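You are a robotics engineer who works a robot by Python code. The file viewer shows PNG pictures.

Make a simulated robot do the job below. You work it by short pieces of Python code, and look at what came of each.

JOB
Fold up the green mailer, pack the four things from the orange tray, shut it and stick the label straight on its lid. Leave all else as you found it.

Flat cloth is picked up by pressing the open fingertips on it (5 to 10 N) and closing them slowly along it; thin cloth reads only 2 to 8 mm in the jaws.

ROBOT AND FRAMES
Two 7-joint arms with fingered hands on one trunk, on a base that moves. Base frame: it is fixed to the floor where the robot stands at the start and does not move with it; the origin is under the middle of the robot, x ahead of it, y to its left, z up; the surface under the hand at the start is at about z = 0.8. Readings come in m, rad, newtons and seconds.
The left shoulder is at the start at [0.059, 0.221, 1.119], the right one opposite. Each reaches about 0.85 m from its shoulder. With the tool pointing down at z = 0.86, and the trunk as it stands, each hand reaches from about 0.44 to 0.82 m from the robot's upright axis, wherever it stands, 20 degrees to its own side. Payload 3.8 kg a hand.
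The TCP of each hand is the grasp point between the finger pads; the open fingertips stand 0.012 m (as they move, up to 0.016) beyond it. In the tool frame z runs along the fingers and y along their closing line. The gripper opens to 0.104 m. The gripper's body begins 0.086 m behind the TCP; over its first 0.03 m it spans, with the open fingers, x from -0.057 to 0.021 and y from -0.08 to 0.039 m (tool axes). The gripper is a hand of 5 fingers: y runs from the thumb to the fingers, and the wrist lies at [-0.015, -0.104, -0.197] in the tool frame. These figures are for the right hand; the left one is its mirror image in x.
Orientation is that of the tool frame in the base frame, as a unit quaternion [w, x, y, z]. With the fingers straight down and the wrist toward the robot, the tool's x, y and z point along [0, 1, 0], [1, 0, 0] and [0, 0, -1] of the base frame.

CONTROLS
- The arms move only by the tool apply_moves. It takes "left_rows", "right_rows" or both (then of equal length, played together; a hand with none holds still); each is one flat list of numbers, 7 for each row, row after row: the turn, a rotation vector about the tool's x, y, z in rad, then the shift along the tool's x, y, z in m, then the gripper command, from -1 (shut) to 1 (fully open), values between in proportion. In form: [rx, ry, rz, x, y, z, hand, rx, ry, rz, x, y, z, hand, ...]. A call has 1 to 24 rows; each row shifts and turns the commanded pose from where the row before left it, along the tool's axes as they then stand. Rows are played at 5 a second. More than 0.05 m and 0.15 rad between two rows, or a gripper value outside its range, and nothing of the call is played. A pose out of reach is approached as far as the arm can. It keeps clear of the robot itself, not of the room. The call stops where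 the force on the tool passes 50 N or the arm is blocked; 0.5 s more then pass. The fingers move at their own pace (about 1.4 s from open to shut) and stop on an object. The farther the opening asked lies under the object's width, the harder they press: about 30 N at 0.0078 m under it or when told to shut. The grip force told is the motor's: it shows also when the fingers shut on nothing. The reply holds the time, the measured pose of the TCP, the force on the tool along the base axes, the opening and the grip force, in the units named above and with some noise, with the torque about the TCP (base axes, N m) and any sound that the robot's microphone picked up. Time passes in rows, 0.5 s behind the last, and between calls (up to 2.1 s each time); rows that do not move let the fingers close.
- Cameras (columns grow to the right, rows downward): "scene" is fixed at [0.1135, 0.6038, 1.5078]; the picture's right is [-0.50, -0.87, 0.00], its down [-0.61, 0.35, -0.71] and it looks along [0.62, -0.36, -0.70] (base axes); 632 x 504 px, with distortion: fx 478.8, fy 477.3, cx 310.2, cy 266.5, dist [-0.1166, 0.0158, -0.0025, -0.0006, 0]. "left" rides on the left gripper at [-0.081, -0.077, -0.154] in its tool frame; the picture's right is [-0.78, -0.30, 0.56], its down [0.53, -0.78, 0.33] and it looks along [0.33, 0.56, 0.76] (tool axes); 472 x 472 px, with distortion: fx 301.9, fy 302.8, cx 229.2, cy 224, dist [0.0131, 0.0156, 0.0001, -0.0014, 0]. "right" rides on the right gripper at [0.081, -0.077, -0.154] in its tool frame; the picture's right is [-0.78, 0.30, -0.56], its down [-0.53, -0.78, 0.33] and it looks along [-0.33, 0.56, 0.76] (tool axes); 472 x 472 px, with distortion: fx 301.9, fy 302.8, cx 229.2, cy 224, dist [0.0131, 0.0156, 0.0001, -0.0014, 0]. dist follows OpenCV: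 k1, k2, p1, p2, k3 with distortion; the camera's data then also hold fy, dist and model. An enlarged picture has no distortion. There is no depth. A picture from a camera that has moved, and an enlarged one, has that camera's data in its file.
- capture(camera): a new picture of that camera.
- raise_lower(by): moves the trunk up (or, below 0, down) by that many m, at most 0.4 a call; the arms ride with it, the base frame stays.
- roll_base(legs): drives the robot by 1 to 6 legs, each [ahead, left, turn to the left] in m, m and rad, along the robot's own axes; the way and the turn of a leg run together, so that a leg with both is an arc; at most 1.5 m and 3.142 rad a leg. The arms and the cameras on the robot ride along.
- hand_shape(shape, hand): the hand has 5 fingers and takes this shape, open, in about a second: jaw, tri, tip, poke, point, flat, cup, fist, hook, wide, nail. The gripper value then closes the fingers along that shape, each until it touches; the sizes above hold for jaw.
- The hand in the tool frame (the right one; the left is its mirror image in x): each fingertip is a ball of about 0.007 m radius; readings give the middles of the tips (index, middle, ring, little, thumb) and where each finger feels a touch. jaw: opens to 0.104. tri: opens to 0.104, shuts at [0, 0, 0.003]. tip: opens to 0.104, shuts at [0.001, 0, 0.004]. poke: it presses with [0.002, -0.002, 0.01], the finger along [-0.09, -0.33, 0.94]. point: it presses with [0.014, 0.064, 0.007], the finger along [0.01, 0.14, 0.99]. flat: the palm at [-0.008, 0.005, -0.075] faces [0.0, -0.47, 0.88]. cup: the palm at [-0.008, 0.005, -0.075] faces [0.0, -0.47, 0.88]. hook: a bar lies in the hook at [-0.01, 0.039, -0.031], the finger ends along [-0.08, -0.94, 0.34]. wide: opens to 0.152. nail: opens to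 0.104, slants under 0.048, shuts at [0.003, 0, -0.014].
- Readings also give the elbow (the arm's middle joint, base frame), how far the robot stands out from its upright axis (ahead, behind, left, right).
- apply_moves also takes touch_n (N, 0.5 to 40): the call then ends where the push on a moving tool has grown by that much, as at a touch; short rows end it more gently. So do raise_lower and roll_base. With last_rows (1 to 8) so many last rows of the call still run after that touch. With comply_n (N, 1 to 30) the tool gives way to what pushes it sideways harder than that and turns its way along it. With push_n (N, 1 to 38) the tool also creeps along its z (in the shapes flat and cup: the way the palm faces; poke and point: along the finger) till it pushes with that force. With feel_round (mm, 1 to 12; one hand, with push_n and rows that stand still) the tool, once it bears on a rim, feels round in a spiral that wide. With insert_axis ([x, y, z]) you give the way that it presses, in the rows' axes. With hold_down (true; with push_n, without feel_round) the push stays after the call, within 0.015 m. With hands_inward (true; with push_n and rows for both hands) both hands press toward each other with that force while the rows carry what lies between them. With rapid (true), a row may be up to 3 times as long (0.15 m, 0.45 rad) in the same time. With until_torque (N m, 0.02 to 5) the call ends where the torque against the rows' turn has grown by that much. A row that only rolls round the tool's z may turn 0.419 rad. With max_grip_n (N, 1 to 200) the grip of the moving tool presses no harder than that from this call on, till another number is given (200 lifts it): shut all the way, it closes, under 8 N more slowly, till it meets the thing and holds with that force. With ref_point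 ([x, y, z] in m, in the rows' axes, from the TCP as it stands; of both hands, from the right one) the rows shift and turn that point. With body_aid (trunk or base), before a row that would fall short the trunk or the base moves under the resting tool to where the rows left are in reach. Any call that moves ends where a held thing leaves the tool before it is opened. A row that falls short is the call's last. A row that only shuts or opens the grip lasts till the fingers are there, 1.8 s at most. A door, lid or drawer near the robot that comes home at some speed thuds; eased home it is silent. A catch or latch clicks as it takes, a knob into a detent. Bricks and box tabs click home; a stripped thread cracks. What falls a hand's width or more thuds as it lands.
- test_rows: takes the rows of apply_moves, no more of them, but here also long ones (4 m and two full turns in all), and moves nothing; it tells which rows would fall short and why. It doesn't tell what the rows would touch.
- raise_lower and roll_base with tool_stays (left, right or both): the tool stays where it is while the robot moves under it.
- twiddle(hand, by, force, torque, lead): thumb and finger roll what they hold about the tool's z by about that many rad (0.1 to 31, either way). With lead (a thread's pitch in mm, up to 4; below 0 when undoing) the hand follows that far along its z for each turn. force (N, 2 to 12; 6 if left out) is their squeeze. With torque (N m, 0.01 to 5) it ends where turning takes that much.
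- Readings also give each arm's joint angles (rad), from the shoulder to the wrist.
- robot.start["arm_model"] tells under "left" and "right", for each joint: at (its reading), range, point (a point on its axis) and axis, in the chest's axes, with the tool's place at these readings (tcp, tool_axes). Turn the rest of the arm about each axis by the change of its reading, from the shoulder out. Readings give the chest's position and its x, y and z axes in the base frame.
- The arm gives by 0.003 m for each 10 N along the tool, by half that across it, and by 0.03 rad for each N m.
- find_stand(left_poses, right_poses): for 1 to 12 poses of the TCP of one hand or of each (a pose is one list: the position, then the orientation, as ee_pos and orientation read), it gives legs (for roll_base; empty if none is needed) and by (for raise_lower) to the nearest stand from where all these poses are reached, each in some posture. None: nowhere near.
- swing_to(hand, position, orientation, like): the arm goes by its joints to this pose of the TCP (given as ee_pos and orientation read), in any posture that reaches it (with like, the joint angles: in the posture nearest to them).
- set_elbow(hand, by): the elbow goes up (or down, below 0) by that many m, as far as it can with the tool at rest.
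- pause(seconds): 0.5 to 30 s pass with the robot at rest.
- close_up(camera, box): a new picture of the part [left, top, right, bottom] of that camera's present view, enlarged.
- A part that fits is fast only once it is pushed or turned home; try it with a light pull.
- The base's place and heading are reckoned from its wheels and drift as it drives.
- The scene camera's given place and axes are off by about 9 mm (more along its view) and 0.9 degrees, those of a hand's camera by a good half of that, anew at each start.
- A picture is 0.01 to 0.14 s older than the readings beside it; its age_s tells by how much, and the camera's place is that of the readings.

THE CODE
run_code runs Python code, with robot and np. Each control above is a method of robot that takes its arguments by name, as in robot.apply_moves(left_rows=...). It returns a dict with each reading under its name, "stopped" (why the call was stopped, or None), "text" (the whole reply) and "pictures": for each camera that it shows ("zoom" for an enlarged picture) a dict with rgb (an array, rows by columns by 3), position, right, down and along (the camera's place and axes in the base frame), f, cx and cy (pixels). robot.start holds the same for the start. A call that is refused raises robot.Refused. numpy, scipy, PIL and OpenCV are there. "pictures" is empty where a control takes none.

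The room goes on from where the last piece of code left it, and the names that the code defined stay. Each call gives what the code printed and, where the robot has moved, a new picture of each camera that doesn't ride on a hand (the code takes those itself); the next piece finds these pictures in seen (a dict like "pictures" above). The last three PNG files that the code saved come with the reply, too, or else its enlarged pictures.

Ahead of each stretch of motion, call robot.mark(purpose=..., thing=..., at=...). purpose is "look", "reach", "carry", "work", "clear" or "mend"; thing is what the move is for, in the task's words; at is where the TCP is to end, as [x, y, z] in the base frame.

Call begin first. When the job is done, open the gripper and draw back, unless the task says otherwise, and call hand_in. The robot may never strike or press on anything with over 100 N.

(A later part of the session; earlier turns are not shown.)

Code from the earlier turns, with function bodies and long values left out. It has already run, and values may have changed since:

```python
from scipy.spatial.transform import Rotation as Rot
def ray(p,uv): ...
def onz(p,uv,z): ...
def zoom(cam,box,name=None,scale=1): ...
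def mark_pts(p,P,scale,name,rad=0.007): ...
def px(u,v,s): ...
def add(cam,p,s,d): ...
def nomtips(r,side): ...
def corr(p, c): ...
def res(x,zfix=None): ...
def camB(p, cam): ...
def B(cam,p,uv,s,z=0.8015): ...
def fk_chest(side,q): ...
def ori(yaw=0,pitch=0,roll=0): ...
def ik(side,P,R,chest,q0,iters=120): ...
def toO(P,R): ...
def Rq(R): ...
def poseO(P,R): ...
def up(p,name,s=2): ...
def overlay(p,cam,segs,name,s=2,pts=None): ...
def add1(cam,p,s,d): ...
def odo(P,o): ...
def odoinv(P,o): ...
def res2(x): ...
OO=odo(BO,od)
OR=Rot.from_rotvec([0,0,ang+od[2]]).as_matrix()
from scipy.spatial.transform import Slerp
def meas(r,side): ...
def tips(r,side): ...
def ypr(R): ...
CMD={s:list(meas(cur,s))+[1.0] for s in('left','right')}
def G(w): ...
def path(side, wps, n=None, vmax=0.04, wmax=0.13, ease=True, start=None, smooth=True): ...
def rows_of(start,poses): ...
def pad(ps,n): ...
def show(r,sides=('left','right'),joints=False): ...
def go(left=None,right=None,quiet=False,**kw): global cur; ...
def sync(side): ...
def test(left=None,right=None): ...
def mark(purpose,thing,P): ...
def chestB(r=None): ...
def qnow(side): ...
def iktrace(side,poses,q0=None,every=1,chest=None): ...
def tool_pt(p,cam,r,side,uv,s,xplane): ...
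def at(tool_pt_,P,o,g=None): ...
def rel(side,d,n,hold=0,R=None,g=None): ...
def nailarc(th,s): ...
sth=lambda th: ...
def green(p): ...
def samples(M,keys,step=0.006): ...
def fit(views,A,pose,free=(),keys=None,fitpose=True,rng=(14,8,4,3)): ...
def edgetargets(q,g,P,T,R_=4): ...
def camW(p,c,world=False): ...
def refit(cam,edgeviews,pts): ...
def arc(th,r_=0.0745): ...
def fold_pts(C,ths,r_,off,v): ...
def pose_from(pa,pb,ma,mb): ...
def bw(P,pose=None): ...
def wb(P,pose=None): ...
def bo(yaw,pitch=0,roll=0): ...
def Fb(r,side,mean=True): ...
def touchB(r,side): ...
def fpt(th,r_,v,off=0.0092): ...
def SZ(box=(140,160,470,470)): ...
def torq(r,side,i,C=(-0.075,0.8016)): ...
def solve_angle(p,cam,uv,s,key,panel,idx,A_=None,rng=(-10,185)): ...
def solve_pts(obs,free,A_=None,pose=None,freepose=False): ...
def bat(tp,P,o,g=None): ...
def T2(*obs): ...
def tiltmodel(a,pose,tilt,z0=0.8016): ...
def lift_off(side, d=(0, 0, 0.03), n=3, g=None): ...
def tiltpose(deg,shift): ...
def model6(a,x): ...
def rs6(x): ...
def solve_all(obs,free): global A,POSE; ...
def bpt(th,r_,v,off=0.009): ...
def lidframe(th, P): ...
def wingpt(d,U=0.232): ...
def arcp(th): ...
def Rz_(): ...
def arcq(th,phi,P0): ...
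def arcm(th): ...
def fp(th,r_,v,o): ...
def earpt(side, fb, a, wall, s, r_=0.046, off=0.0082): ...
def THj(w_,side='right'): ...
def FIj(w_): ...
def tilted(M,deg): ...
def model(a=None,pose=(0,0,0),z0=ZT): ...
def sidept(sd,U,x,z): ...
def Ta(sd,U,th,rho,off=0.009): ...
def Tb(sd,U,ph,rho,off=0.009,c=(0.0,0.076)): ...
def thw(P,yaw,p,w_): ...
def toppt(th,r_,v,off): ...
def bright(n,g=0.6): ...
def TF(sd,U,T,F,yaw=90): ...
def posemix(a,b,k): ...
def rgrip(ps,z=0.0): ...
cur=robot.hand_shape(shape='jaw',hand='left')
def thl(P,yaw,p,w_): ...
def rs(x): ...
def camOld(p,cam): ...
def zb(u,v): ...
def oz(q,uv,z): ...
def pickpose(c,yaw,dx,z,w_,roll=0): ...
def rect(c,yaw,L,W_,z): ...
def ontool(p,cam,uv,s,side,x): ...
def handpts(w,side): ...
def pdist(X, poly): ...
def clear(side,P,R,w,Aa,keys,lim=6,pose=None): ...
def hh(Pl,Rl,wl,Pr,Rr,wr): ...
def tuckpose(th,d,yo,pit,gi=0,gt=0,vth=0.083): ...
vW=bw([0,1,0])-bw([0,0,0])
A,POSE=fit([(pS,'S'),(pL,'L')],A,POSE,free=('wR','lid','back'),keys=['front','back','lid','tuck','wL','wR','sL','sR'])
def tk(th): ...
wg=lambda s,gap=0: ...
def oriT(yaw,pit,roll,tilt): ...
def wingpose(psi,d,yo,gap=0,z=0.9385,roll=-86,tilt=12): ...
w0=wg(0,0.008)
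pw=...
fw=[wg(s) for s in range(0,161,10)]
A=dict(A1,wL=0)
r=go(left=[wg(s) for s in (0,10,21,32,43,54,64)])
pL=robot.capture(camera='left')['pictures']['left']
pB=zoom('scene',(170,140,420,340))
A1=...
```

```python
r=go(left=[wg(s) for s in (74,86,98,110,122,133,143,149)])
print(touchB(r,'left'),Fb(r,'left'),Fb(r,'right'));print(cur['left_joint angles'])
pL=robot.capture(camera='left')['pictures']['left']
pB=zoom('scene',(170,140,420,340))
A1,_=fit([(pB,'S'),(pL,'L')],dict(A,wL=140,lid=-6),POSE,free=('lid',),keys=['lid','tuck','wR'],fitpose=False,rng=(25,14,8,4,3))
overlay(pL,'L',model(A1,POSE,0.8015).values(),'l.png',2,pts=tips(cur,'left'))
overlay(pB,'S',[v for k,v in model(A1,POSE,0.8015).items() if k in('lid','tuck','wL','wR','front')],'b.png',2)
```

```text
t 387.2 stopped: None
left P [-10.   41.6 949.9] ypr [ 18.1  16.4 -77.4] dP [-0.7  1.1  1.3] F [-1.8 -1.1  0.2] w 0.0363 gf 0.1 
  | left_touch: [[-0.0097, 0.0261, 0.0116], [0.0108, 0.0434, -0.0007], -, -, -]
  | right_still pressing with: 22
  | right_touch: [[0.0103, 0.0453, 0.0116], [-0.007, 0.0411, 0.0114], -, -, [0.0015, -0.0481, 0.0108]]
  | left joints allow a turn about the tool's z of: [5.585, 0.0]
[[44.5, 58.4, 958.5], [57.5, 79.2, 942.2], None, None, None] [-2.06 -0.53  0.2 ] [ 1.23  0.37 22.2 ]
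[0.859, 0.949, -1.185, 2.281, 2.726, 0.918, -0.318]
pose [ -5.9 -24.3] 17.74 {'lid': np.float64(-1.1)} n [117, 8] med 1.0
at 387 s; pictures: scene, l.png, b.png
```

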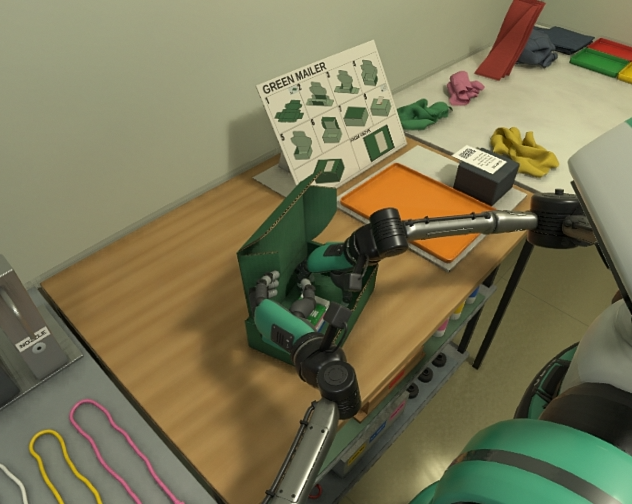

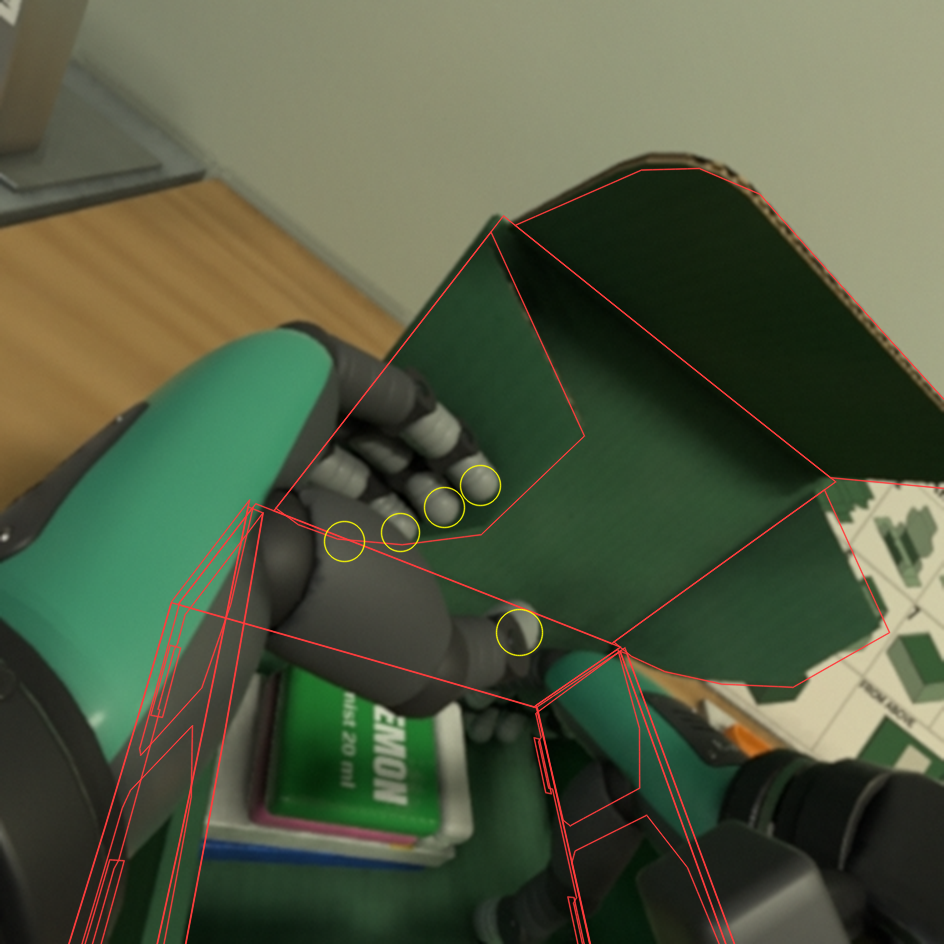

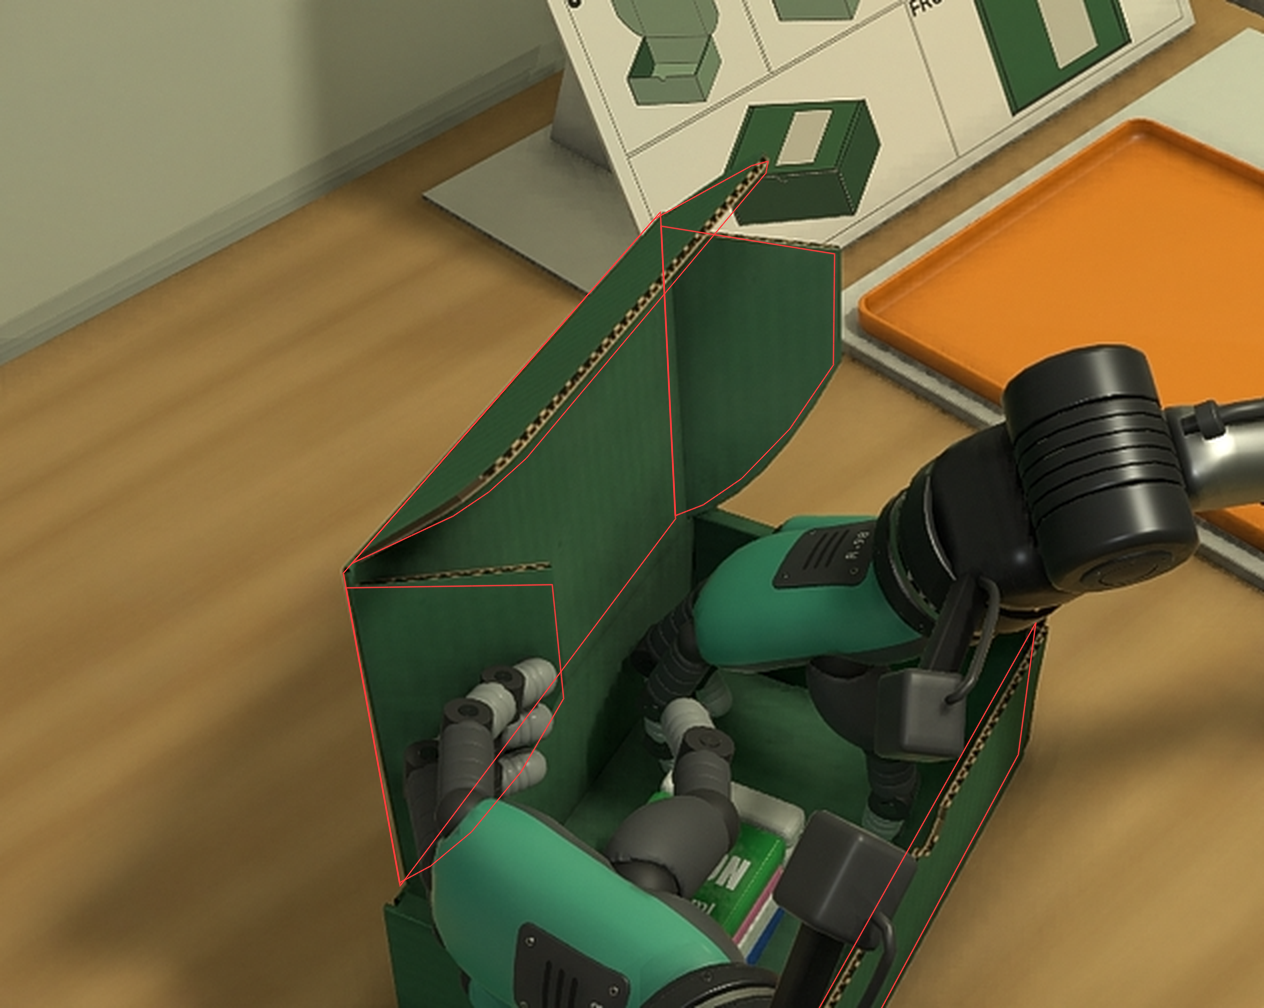

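```python
wC=0.041;HG=np.array([0.075,0,0.8768]);LL=0.1457
def eN(a): a=np.radians(a);return np.array([-np.sin(a),0,np.cos(a)]),np.array([np.cos(a),0,np.sin(a)])
def cposeT(lam,th,dt,pit,v0=-0.005,gap=0):
    el,nl=eN(lam);et,nt=eN(lam+th);T=HG+LL*el+dt*et+(0.0088+gap)*nt;T[1]=v0
    R=ori(0,pit);return [bw(T-R@handpts(wC,'left')['t0'][0,:3]),bo(0,pit),G(wC)]
def cposeF(lam,df,pit,v0=-0.005,gap=0):
    el,nl=eN(lam);F=HG+(LL-df)*el+(0.0085+gap)*nl;R=ori(0,pit);P=F-R@handpts(wC,'left')['i0'][0,:3];P[1]=v0
    return [bw(P),bo(0,pit),G(wC)]
pre=cposeT(-1,50,0.053,-14,gap=0.008)
def RW(yaw,roll,tilt): return oriT(yaw+POSE[2],90,roll,tilt)
a1=wg(125,0.001);a2=wg(98,0.004)
Rm=Slerp([0,1],Rot.from_matrix([RW(-108,-86,14),pre[1]]))([0.55]).as_matrix()[0]
pl=path('left',[(a1[0],a1[1],None),(a2[0],RW(-88,-86,12),None),(bw([0.012,0.165,0.968]),RW(-108,-86,14),G(wC)),(bw([0.055,0.155,1.07]),Rm,None),(pre[0]+vW*0.06+[0,0,0.015],None if 0 else pre[1],None),pre],vmax=0.035,wmax=0.13)
print(len(pl))
for p in pl[4:]: 
    c=clear('left',p[0],p[1],wC,dict(A,wL=90,tuck=50,lid=0),['lid','wL','tuck','sL'],10)[:2]
    if c: print(np.round(wb(p[0])*1000),c)
iktrace('left',pl,every=2);test(left=pl)
```

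```text
20
[  77.   -5. 1066.] [(8.9, 't0.0', 'tuck')]
0 [-0.022  0.048  0.949] [ 14.  18. -77.] e0.000 [ 1.07  1.05 -1.42  2.31  2.69  0.9  -0.15] elb [-0.34  0.46  1.02] wr [-0.21  0.16  0.97] d0.307
2 [-0.044  0.077  0.949] [  2.  18. -77.] e0.000 [ 1.36  1.28 -1.71  2.31  2.48  0.55  0.16] elb [-0.37  0.49  1.07] wr [-0.21  0.23  0.97] d0.305
4 [-0.045  0.124  0.959] [-11.  17. -76.] e0.000 [ 1.19  1.42 -1.42  2.16  1.08  0.15  1.56] elb [-0.41  0.51  1.08] wr [-0.17  0.31  0.98] d0.345
6 [-0.043  0.138  0.981] [ -5.   4. -70.] e0.001 [ 2.17  1.41 -2.29  2.12 -0.02  0.2   2.76] elb [-0.41  0.51  1.13] wr [-0.15  0.33  1.03] d0.356
8 [-0.03   0.139  1.021] [  6.  -6. -56.] e0.316 [ 2.95  1.13 -2.55  2.26 -0.18  0.14  2.98] elb [-0.4   0.48  1.24] wr [-0.17  0.25  1.21] d0.319
10 [-0.012  0.14   1.059] [ 11. -10. -43.] e0.324 [ 2.95  0.74 -2.55  2.15  0.06  0.29  2.98] elb [-0.37  0.41  1.32] wr [-0.15  0.18  1.23] d0.348
12 [0.006 0.137 1.073] [ 14. -12. -29.] e0.392 [ 2.95  0.44 -2.55  2.05  0.15  0.45  2.98] elb [-0.36  0.33  1.36] wr [-0.13  0.12  1.23] d0.373
14 [0.027 0.105 1.078] [ 16. -13. -16.] e0.461 [ 2.95  0.09 -2.55  1.92  0.28  0.63  2.98] elb [-0.35  0.23  1.38] wr [-0.12  0.05  1.22] d0.406
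16 [0.048 0.058 1.081] [ 17. -14.  -2.] e0.528 [ 2.95 -0.26 -2.55  1.7   0.35  0.85  2.98] elb [-0.35  0.13  1.37] wr [-0.12 -0.04  1.21] d0.454
18 [0.065 0.008 1.07 ] [ 18. -14.  -0.] e0.523 [ 2.95 -0.38 -2.55  1.53  0.41  0.89  2.98] elb [-0.36  0.1   1.36] wr [-0.11 -0.09  1.23] d0.489
19 [ 0.069 -0.006  1.066] [ 18. -14.  -0.] e0.511 [ 2.95 -0.38 -2.55  1.48  0.41  0.87  2.98] elb [-0.36  0.1   1.36] wr [-0.11 -0.09  1.25] d0.499
every row is in reach
left fingertips at the last pose, as now bent (base frame): [[0.698, 0.369, 1.056], [0.689, 0.383, 1.056], [0.68, 0.397, 1.059], [0.676, 0.413, 1.071], [0.655, 0.347, 1.069]]
at 387 s; pictures: scene
```

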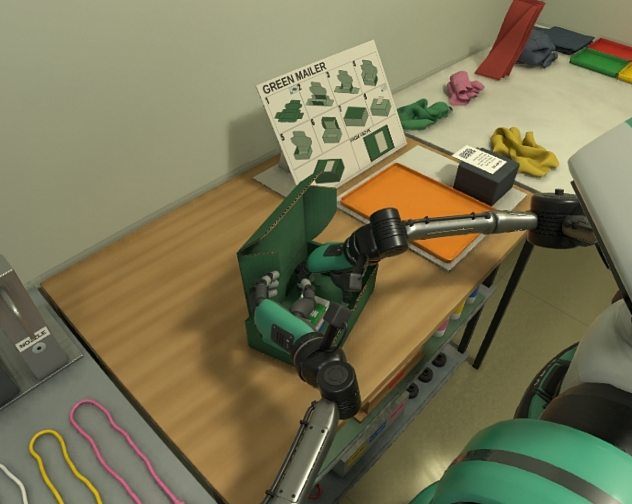

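```python
def mkpl(t2,t3,y3):
    Rm=Slerp([0,1],Rot.from_matrix([RW(y3,-86,t3),pre[1]]))([0.55]).as_matrix()[0]
    return path('left',[(a1[0],a1[1],None),(a2[0],RW(-88,-86,t2),None),(bw([0.012,0.16,0.968]),RW(y3,-86,t3),G(wC)),(bw([0.055,0.15,1.07]),Rm,None),(pre[0]+vW*0.06+[0,0,0.015],pre[1],None),pre],vmax=0.035,wmax=0.13)
for t2,t3,y3 in [(16,24,-104),(18,30,-102)]:
    pl=mkpl(t2,t3,y3);print(t2,t3,y3,len(pl));iktrace('left',pl,every=2);test(left=pl)
wR_=0.069
def rwing(lam,psi,d=0.052,h=0.088,gap=0,o=(15,5,40)):
    el,nl=eN(lam);t=np.radians(psi);e=-nl*np.sin(t)+np.array([0,-np.cos(t),0]);n=nl*np.cos(t)+np.array([0,-np.sin(t),0])
    T=HG+np.array([0,-0.1054,0])+el*h+e*d+n*(0.0085+gap);R=ori(*o)
    return [bw(T-R@handpts(wR_,'right')['i0'][0,:3]),bo(*o),G(wR_)]
for lam,psi in [(0,50),(0,70),(0,93),(20,93),(38,93)]:
    p=rwing(lam,psi);c=cposeT(lam,110,0.045,lam-16)
    print(lam,psi,np.round(wb(p[0])*1000),clear('right',p[0],p[1],wR_,dict(A,lid=lam,wR=psi,tuck=110),['lid','tuck','wR','sR','iR','front'],12),hh(c[0],c[1],wC,p[0],p[1],wR_))
```

```text
16 24 -104 18
0 [-0.022  0.048  0.949] [ 14.  18. -77.] e0.000 [ 1.08  1.05 -1.42  2.31  2.69  0.9  -0.15] elb [-0.34  0.46  1.02] wr [-0.21  0.16  0.97] d0.306
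2 [-0.043  0.076  0.949] [  6.  14. -74.] e0.000 [ 1.54  1.27 -1.86  2.34  2.61  0.57  0.05] elb [-0.37  0.49  1.09] wr [-0.21  0.22  0.98] d0.299
4 [-0.043  0.124  0.961] [ -3.  10. -68.] e0.001 [ 1.92  1.43 -2.11  2.22  2.27  0.07  0.39] elb [-0.41  0.51  1.11] wr [-0.17  0.3   1.01] d0.330
6 [-0.039  0.133  0.991] [  2.   1. -57.] e0.000 [ 1.47  1.44 -1.4   2.2   1.54 -0.39  1.13] elb [-0.41  0.51  1.1 ] wr [-0.15  0.3   1.08] d0.334
8 [-0.02   0.135  1.039] [  9.  -6. -44.] e0.000 [ 1.56  1.27 -1.18  2.12  1.49 -0.88  1.26] elb [-0.36  0.49  1.11] wr [-0.13  0.27  1.18] d0.357
10 [1.00e-03 1.35e-01 1.07e+00] [ 13. -10. -30.] e0.000 [ 1.76  1.05 -1.22  1.93  1.48 -1.26  1.26] elb [-0.31  0.46  1.13] wr [-0.09  0.24  1.25] d0.402
12 [0.023 0.11  1.077] [ 16. -12. -16.] e0.000 [ 2.05  0.79 -1.49  1.71  1.51 -1.43  1.28] elb [-0.26  0.41  1.19] wr [-0.06  0.17  1.28] d0.453
14 [0.047 0.06  1.081] [ 17. -14.  -2.] e0.000 [ 2.19  0.41 -1.69  1.36  1.59 -1.55  1.24] elb [-0.22  0.31  1.24] wr [-0.01  0.07  1.3 ] d0.519
16 [0.065 0.008 1.07 ] [ 18. -14.  -0.] e0.000 [ 2.16  0.19 -1.71  1.13  1.59 -1.56  1.22] elb [-0.21  0.25  1.23] wr [0.01 0.01 1.29] d0.556
17 [ 0.069 -0.006  1.066] [ 18. -14.  -0.] e0.000 [ 2.15  0.14 -1.7   1.07  1.58 -1.56  1.21] elb [-0.2   0.23  1.23] wr [ 0.01 -0.01  1.28] d0.563
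every row is in reach
left fingertips at the last pose, as now bent (base frame): [[0.699, 0.368, 1.056], [0.689, 0.382, 1.056], [0.68, 0.397, 1.058], [0.676, 0.412, 1.071], [0.655, 0.346, 1.069]]
18 30 -102 17
0 [-0.022  0.048  0.949] [ 14.  18. -77.] e0.000 [ 1.08  1.05 -1.43  2.31  2.69  0.9  -0.15] elb [-0.34  0.46  1.02] wr [-0.22  0.16  0.97] d0.306
2 [-0.043  0.075  0.949] [  8.  13. -72.] e0.000 [ 1.61  1.26 -1.92  2.35  2.68  0.59  0.01] elb [-0.36  0.49  1.09] wr [-0.21  0.22  0.99] d0.296
4 [-0.043  0.123  0.96 ] [  0.   9. -63.] e0.006 [ 2.38  1.35 -2.55  2.27  2.8   0.15 -0.08] elb [-0.4   0.5   1.15] wr [-0.18  0.29  1.03] d0.318
6 [-0.038  0.133  0.992] [  4.   0. -52.] e0.330 [ 2.95  1.11 -2.55  2.38  2.26 -0.01  0.67] elb [-0.4   0.48  1.24] wr [-0.2   0.22  1.2 ] d0.286
8 [-0.017  0.135  1.046] [ 10.  -6. -38.] e0.000 [ 1.8   1.22 -1.38  2.1   1.47 -0.98  1.31] elb [-0.35  0.49  1.13] wr [-0.12  0.26  1.2 ] d0.362
10 [0.007 0.133 1.072] [ 14. -10. -24.] e0.000 [ 1.92  0.97 -1.36  1.88  1.48 -1.33  1.28] elb [-0.29  0.45  1.16] wr [-0.08  0.21  1.26] d0.415
12 [0.033 0.091 1.079] [ 16. -13. -10.] e0.000 [ 2.13  0.63 -1.59  1.58  1.54 -1.48  1.28] elb [-0.24  0.37  1.21] wr [-0.04  0.12  1.29] d0.479
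14 [0.057 0.034 1.078] [ 18. -14.  -0.] e0.000 [ 2.19  0.28 -1.71  1.22  1.6  -1.57  1.22] elb [-0.21  0.28  1.24] wr [0.   0.03 1.29] d0.542
16 [ 0.069 -0.006  1.066] [ 18. -14.  -0.] e0.000 [ 2.15  0.14 -1.7   1.07  1.58 -1.56  1.21] elb [-0.2   0.23  1.23] wr [ 0.01 -0.01  1.28] d0.563
left hand would fall short: row 6, 7, 8, 9, 10, 11, 12, 13, 14, 15, 17 (row 6: joint 3, 5 at its end (1 is at the shoulder); short by 0.014 m and 0.105 rad; another posture of the arm reaches the last pose; with body_aid the robot looks for a place from which the rows are in reach)
left fingertips at the last pose, as now bent (base frame): [[0.699, 0.368, 1.056], [0.689, 0.382, 1.056], [0.68, 0.397, 1.059], [0.676, 0.412, 1.071], [0.655, 0.346, 1.069]]
0 50 [   2. -161.  961.] [(-0.9, 'i0.0', 'wR'), (7.0, 'i1.0', 'wR'), (11.1, 'm0.0', 'wR')] (0.129, 'c0', 'c0')
0 70 [ -10. -147.  961.] [(-0.5, 'i0.0', 'wR'), (7.7, 'i1.0', 'wR')] (0.121, 't0', 'i0')
0 93 [ -16. -127.  961.] [(0.1, 'i0.0', 'wR'), (7.1, 'i1.0', 'wR')] (0.103, 't0', 'i0')
20 93 [ -43. -127.  938.] [(0.1, 'i0.0', 'wR'), (6.9, 'i1.0', 'wR')] (0.069, 'c0', 'c0')
38 93 [ -59. -127.  910.] [(0.1, 'i0.0', 'wR'), (6.8, 'i1.0', 'wR')] (0.052, 'c0', 'c0')
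at 387 s; pictures: scene
```

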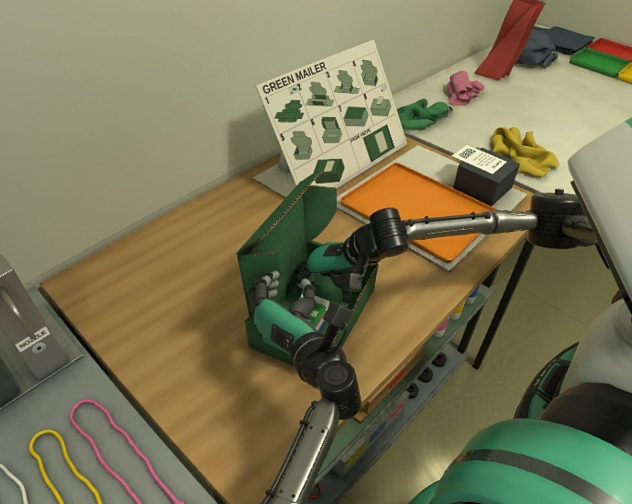

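```python
pl=mkpl(14,19,-106)
Pm,Rm_=meas(cur,'right');st=[Pm-[0,0,0.012],Rm_,CMD['right'][2]]
rw0=rwing(0,50,gap=0.008)
pr=[st]*3+path('right',[(bw([0.0,-0.046,0.865]),bo(0,0,-1),None),(bw([-0.030,-0.070,0.905]),bo(2,0,5),None),(bw([-0.052,-0.150,0.92]),bo(10,3,24),None),(bw([-0.032,-0.183,0.948]),bo(14,5,36),None),rw0],n=len(pl)-3,start=st)
for i,(a_,b_) in enumerate(zip(pl,pr)):
    print(i,np.round(wb(b_[0])*1000),clear('right',b_[0],b_[1],wR_,dict(A,lid=0,wR=50,tuck=50),['lid','tuck','wR','sR','iR','front','back'],7)[:2],hh(a_[0],a_[1],wC,b_[0],b_[1],wR_),clear('left',a_[0],a_[1],wC,dict(A,wL=90,tuck=50,lid=0),['lid','wL','tuck','sL'],8)[:1] if i>3 else '')
iktrace('right',pr+[rwing(0,93),rwing(20,93),rwing(38,93)],every=3)
old=CMD['right'];CMD['right']=st;test(pl,pr);CMD['right']=old
```

```text
0 [  2. -46. 803.] [(5.8, 'm1.6', 'back'), (5.8, 'm2.0', 'back')] (0.022, 't0', 'c0') 
1 [  2. -46. 803.] [(5.8, 'm1.6', 'back'), (5.8, 'm2.0', 'back')] (0.031, 't0', 'c0') 
2 [  2. -46. 803.] [(5.8, 'm1.6', 'back'), (5.8, 'm2.0', 'back')] (0.044, 't0', 'c0') 
3 [  2. -46. 813.] [(5.9, 'm1.6', 'back'), (5.9, 'm2.0', 'back')] (0.07, 't0', 'c0') 
4 [  1. -46. 833.] [(6.3, 'm1.6', 'back'), (6.3, 'm2.0', 'back')] (0.1, 't0', 'c0') []
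5 [  1. -46. 856.] [] (0.117, 't0', 'c0') []
6 [ -4. -48. 876.] [] (0.129, 't0', 'c0') []
7 [-20. -58. 896.] [] (0.154, 't0', 'c0') []
8 [-31. -73. 906.] [] (0.18, 't0', 'c0') []
9 [-36. -90. 910.] [] (0.21, 't0', 'c0') []
10 [ -42. -109.  913.] [(5.2, 'r1.6', 'wR'), (5.2, 'r2.0', 'wR')] (0.244, 't0', 'c0') []
11 [ -47. -128.  915.] [(5.7, 'm1.6', 'wR'), (5.7, 'm2.0', 'wR')] (0.276, 't0', 'c0') []
12 [ -51. -144.  918.] [] (0.29, 'i0', 'i1') []
13 [ -52. -156.  924.] [] (0.286, 'i0', 'i1') []
14 [ -46. -170.  934.] [] (0.274, 't0', 'i1') []
15 [ -36. -181.  945.] [] (0.25, 'c0', 'c0') []
16 [ -21. -182.  953.] [] (0.219, 'c0', 'c0') []
17 [  -3. -173.  959.] [(5.4, 'i0.0', 'wR')] (0.182, 'c0', 'c0') []
18 [   7. -167.  961.] [] (0.161, 'i0', 'i1') []
0 [ 0.01  -0.067  0.803] [18.  0. -3.] e0.000 [ 1.12  0.68 -1.2   1.87  0.61 -1.23  0.82] elb [-0.27 -0.38  0.98] wr [-0.09 -0.1   1.  ] d0.418
3 [ 0.01  -0.068  0.813] [18.  0. -3.] e0.000 [ 1.21  0.7  -1.27  1.88  0.66 -1.21  0.86] elb [-0.26 -0.39  1.  ] wr [-0.09 -0.11  1.01] d0.415
6 [ 0.005 -0.071  0.876] [18. -0.  0.] e0.000 [ 1.39  0.77 -1.31  1.95  0.87 -1.23  0.88] elb [-0.25 -0.4   1.05] wr [-0.09 -0.12  1.07] d0.399
9 [-0.013 -0.121  0.91 ] [22.  0. 10.] e0.000 [ 1.39  1.03 -1.22  2.03  1.17 -1.06  0.7 ] elb [-0.3  -0.46  1.07] wr [-0.09 -0.21  1.1 ] d0.380
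12 [-0.01  -0.177  0.918] [27.  3. 22.] e0.000 [ 1.22  1.19 -1.05  1.9   1.61 -0.91  0.27] elb [-0.35 -0.48  1.06] wr [-0.07 -0.3   1.09] d0.410
15 [ 0.015 -0.208  0.945] [31.  5. 35.] e0.000 [ 0.99  1.03 -0.64  1.62  1.84 -1.14 -0.  ] elb [-0.34 -0.46  1.02] wr [-0.03 -0.37  1.09] d0.472
18 [ 0.051 -0.181  0.961] [33.  5. 40.] e0.000 [ 1.06  0.8  -0.57  1.4   1.76 -1.28 -0.  ] elb [-0.29 -0.42  1.  ] wr [ 0.02 -0.36  1.1 ] d0.513
21 [-0.024 -0.163  0.91 ] [33.  5. 40.] e0.000 [ 0.68  0.92 -0.4   1.76  1.72 -1.15  0.07] elb [-0.36 -0.45  0.97] wr [-0.05 -0.34  1.04] d0.441
every row is in reach
left fingertips at the last pose, as now bent (base frame): [[0.699, 0.368, 1.056], [0.689, 0.382, 1.056], [0.68, 0.397, 1.058], [0.676, 0.412, 1.071], [0.655, 0.346, 1.069]]
right fingertips at the last pose, as now bent (base frame): [[0.731, 0.219, 0.964], [0.741, 0.21, 0.953], [0.752, 0.201, 0.944], [0.765, 0.187, 0.945], [0.677, 0.154, 0.955]]
at 387 s; pictures: scene
```

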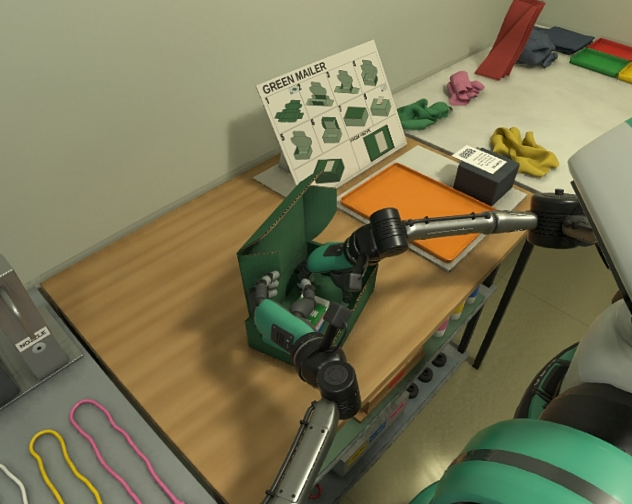

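```python
pr=[st]*3+path('right',[(bw([0.0,-0.046,0.865]),bo(0,0,-1),None),(bw([-0.038,-0.070,0.905]),bo(2,0,5),None),(bw([-0.061,-0.150,0.92]),bo(10,3,24),None),(bw([-0.036,-0.186,0.948]),bo(14,5,36),None),rw0],n=len(pl)-3,start=st)
CMD['right']=st
mark('reach','lid of the mailer, to shut it',pre[0])
r=go(pl[:9],pr[:9])
print(cur['left_joint angles'],cur['right_joint angles'])
pL=robot.capture(camera='left')['pictures']['left']
pB=zoom('scene',(170,140,420,340))
A1,P1=fit([(pB,'S'),(pL,'L')],dict(A,wL=92,lid=0),POSE,free=('lid','back','wL','wR'),keys=['lid','tuck','wR','wL','front','sL','sR'],rng=(14,8,4,3))
overlay(pL,'L',model(A1,P1,0.8015).values(),'l.png',2,pts=tips(cur,'left'))
overlay(pB,'S',[v for k,v in model(A1,P1,0.8015).items() if k in('lid','tuck','wL','wR','front')],'b.png',2)
```

```text
t 390.1 stopped: None
left P [ -21.7  135.4 1030.8] ypr [  7.6  -6.2 -50.2] dP [2.7 0.7 0.4] F [-0.8 -0.4 -0.2] w 0.0412 gf 0.0 
right P [ -21.9 -107.2  903.9] ypr [20.  -0.   5.4] dP [-1.1 -2.5 -1.9] F [-0.2 -0.6 -0.5] w 0.0692 gf 0.2 
  | left joints allow a turn about the tool's z of: [0.349, -2.618]
  | right joints allow a turn about the tool's z of: [2.443, -3.491]
[1.534, 1.332, -1.236, 2.126, 1.592, -0.719, 1.173] [1.134, 0.895, -0.948, 2.084, 0.956, -1.293, 0.719]
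pose [ -6.1 -25. ] 16.77 {'lid': np.float64(-2.4), 'back': np.float64(91.8), 'wL': np.float64(77.5), 'wR': np.float64(38.8)} n [206, 163] med 0.94
at 390 s; pictures: scene, l.png, b.png
```

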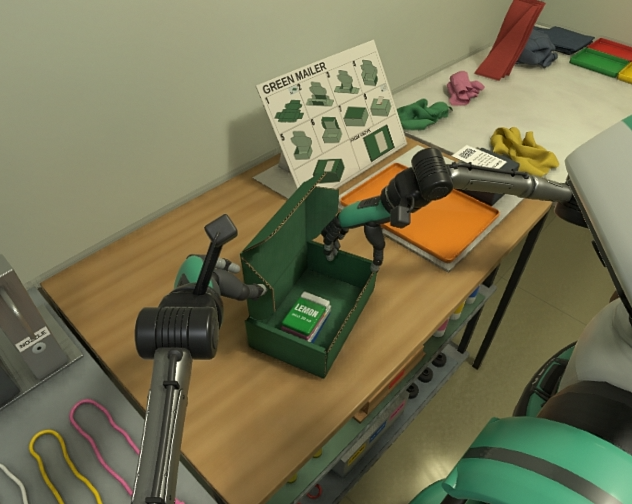

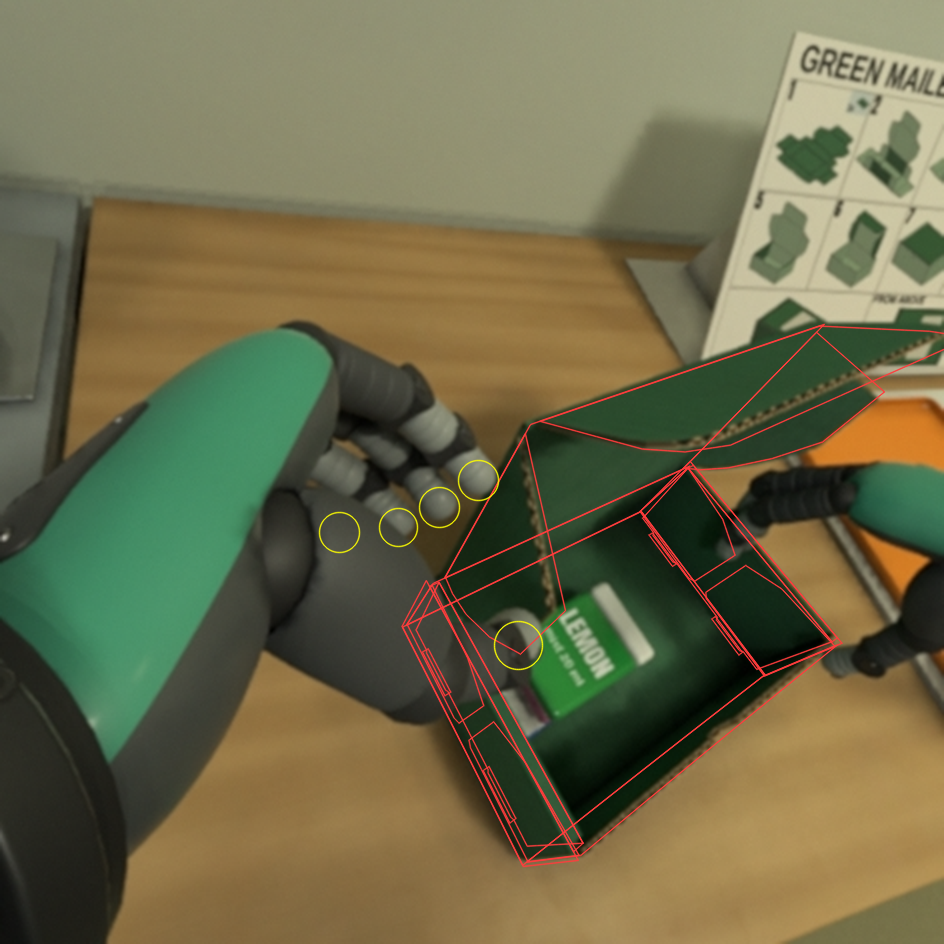

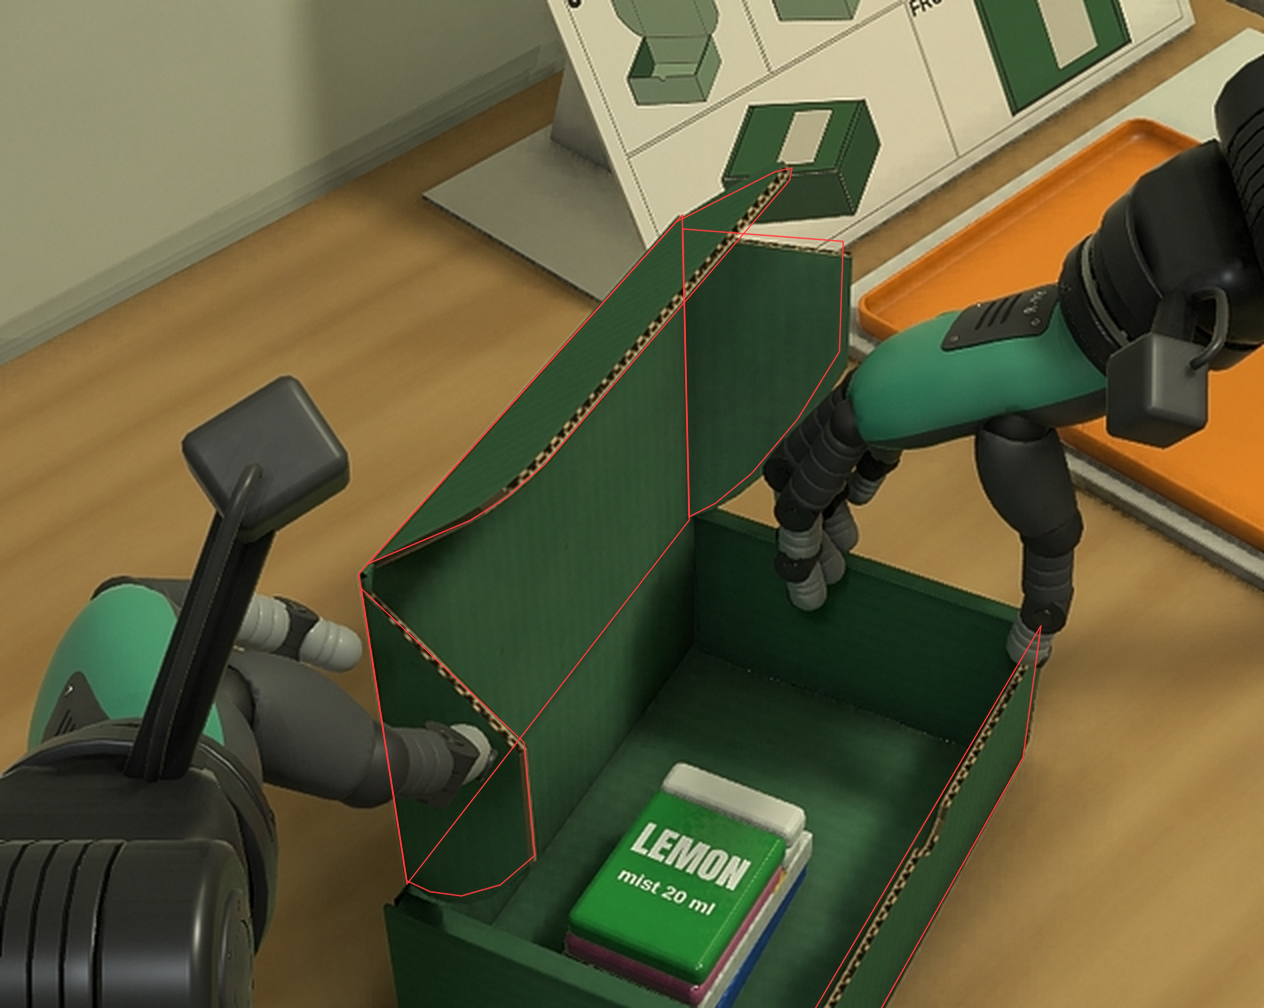

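```python
pz=zoom('left',(190,190,330,330),'lz.png',2)
pz2=zoom('scene',(225,240,315,340),'sz.png',2)
pz3=zoom('right',(0,0,300,300),'rz.png',2);bright('rz.png',0.7)
```

```text
at 390 s; pictures: lz.png, sz.png, rz.png
```

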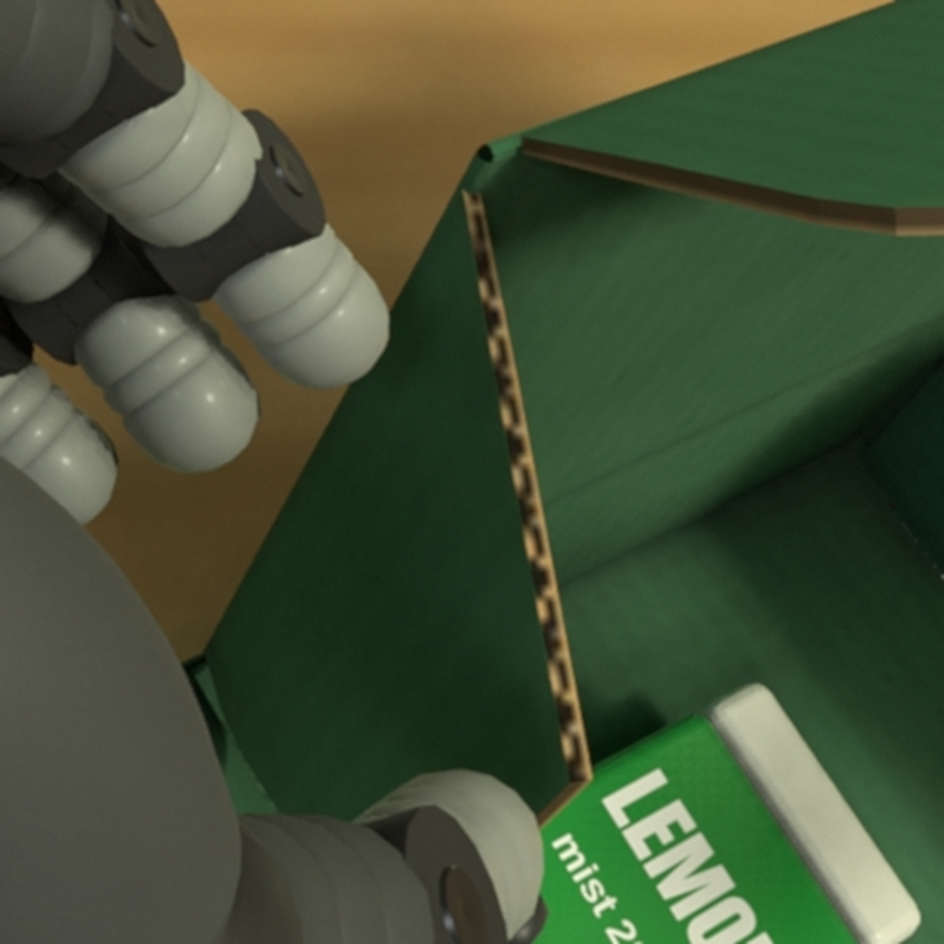

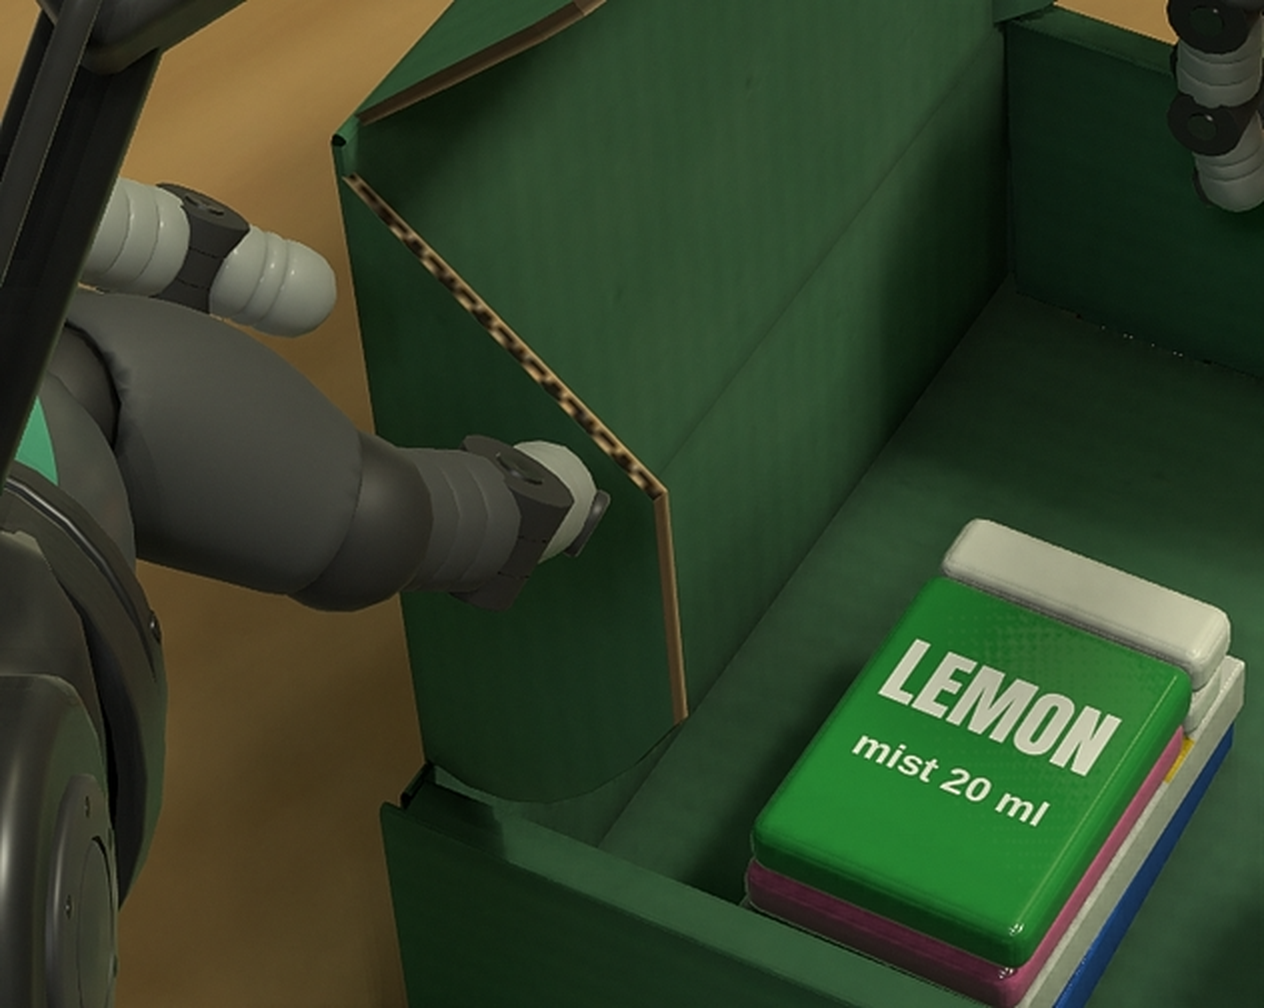

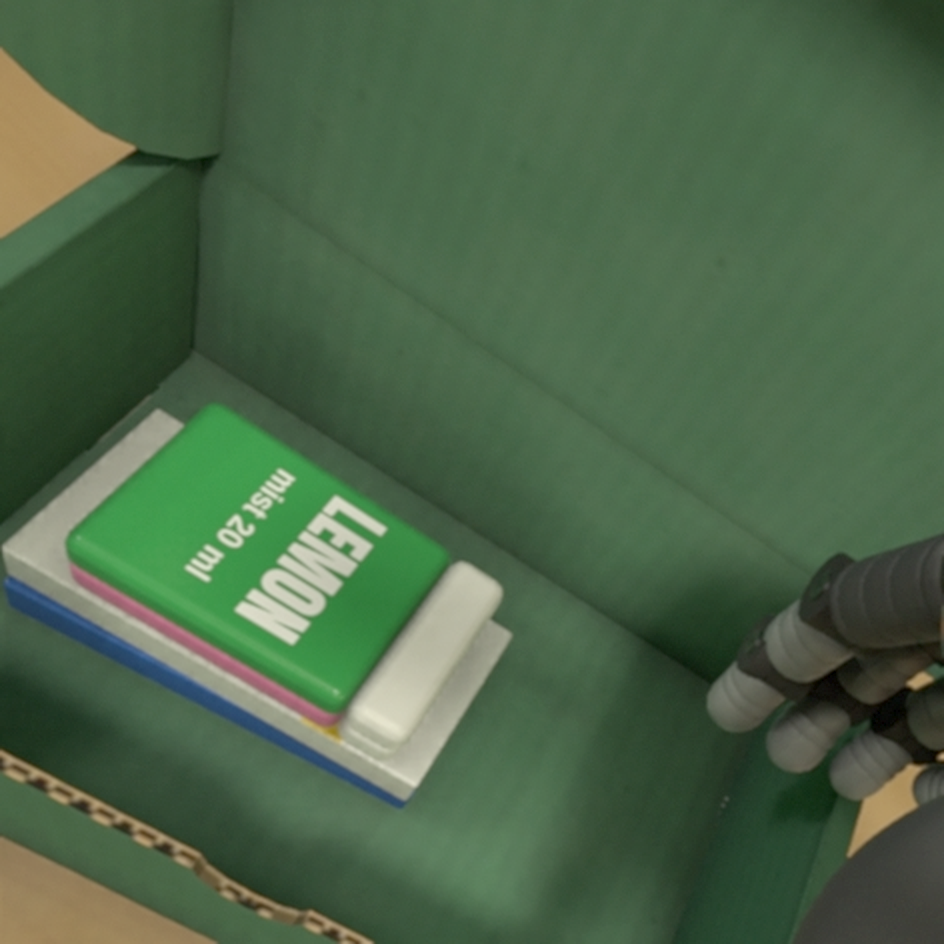

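```python
print('root',T2((pz2,'S',2,(350,177)),(pz,'L',2,(473,195))))
print('tip',T2((pz2,'S',2,(661,494)),(pz,'L',2,(582,779))))
print('lid corner',T2((pz2,'S',2,(340,141)),(pz,'L',2,(486,153))))
q=camB(pz2,'S');bb=lambda q,u,z:np.round(wb(onz(q,px(*u,2),z)[0])*1000,1)
print('wall inner top',[bb(q,u,0.877) for u in [(500,808),(750,908),(950,985)]],'outer',[bb(q,u,0.877) for u in [(385,805),(600,895),(850,1000)]])
# wing's lower outline on its own plane
X0=T2((pz2,'S',2,(350,177)),(pz,'L',2,(473,195)))[0]/1000;X1=T2((pz2,'S',2,(661,494)),(pz,'L',2,(582,779)))[0]/1000
print('angle',np.degrees(np.arctan2(X0[0]-X1[0],X1[1]-X0[1])))
n=np.cross(bw(X1)-bw(X0),[0,0,1.]);n/=np.linalg.norm(n)
for u in [(428,765),(470,790),(530,803),(590,792),(640,762),(680,722)]:
    d=ray(q,px(*u,2))[0];X=q['position']+d*((bw(X0)-q['position'])@n)/(d@n);print(u,np.round(wb(X)*1000,1))
```

```text
root (array([  80.1,   95.3, 1003.6]), np.float64(4.6))
tip (array([ 13.9, 117.9, 985.4]), np.float64(5.4))
lid corner (array([  83.5,   92.2, 1007. ]), np.float64(4.9))
wall inner top [array([ 57.3, 107. , 877. ]), array([  9.2, 107.1, 877. ]), array([-27.8, 106.6, 877. ])] outer [array([ 75.1, 115. , 877. ]), array([ 32.9, 115.7, 877. ]), array([-14.5, 116.4, 877. ])]
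angle 71.15062238647047
(428, 765) [ 80.1  95.3 863.3]
(470, 790) [ 69.   99.1 866.7]
(530, 803) [ 52.8 104.6 878.1]
(590, 792) [ 36.5 110.2 896. ]
(640, 762) [ 23.1 114.8 915.9]
(680, 722) [ 12.5 118.4 935.3]
at 390 s; pictures: none, as the robot has not moved
```

```python
print('root',bb(q,(350,177),1.0155),'tip',bb(q,(661,494),0.9919),'tip low',bb(q,(680,722),0.9403),'corner',bb(q,(340,141),1.0225),'hinge end',bb(q,(428,765),0.8785))
qL=camB(pz,'L');print('L root',bb(qL,(473,195),1.0155),'tip',bb(qL,(582,779),0.9919),'corner',bb(qL,(486,153),1.0225))
pR=robot.capture(camera='right')['pictures']['right']
A1,_=fit([(pB,'S'),(pR,'R')],dict(A,wL=80,lid=-2,back=92),POSE,free=('lid','back','wL','wR','tuck','front'),keys=['lid','tuck','wR','wL','front','back'],fitpose=False,rng=(10,6,4,3))
overlay(pR,'R',model(A1,POSE,0.8015).values(),'r.png',2)
overlay(pz2,'S',[v for k,v in model(A1,POSE,0.8015).items() if k in('lid','tuck','wL','wR','front','rL','back')],'b.png',2)
print(np.round(model(A1,(0,0,0),0.8015)['rL']*1000,1))
```

```text
root [  72.3  104.  1015.5] tip [ 10.5 121.5 991.9] tip low [ 10.3 121.9 940.3] corner [  73.2  104.  1022.5] hinge end [ 72.4 105.4 878.5]
L root [  74.6  105.9 1015.5] tip [ 13.6 123.1 991.9] corner [  75.7  106.1 1022.5]
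pose [ -5.9 -24.3] 17.74 {'lid': np.float64(-2.4), 'back': np.float64(91.9), 'wL': np.float64(73.8), 'wR': np.float64(56.4), 'tuck': np.float64(47.1), 'front': np.float64(89.1)} n [188, 50] med 0.51
[[-71.8 116.3 877.5]
 [-71.6 110.  877.5]
 [ 71.6 110.  877.5]
 [ 71.8 116.3 877.5]
 [-71.8 116.3 877.5]]
at 390 s; pictures: r.png, b.png
```

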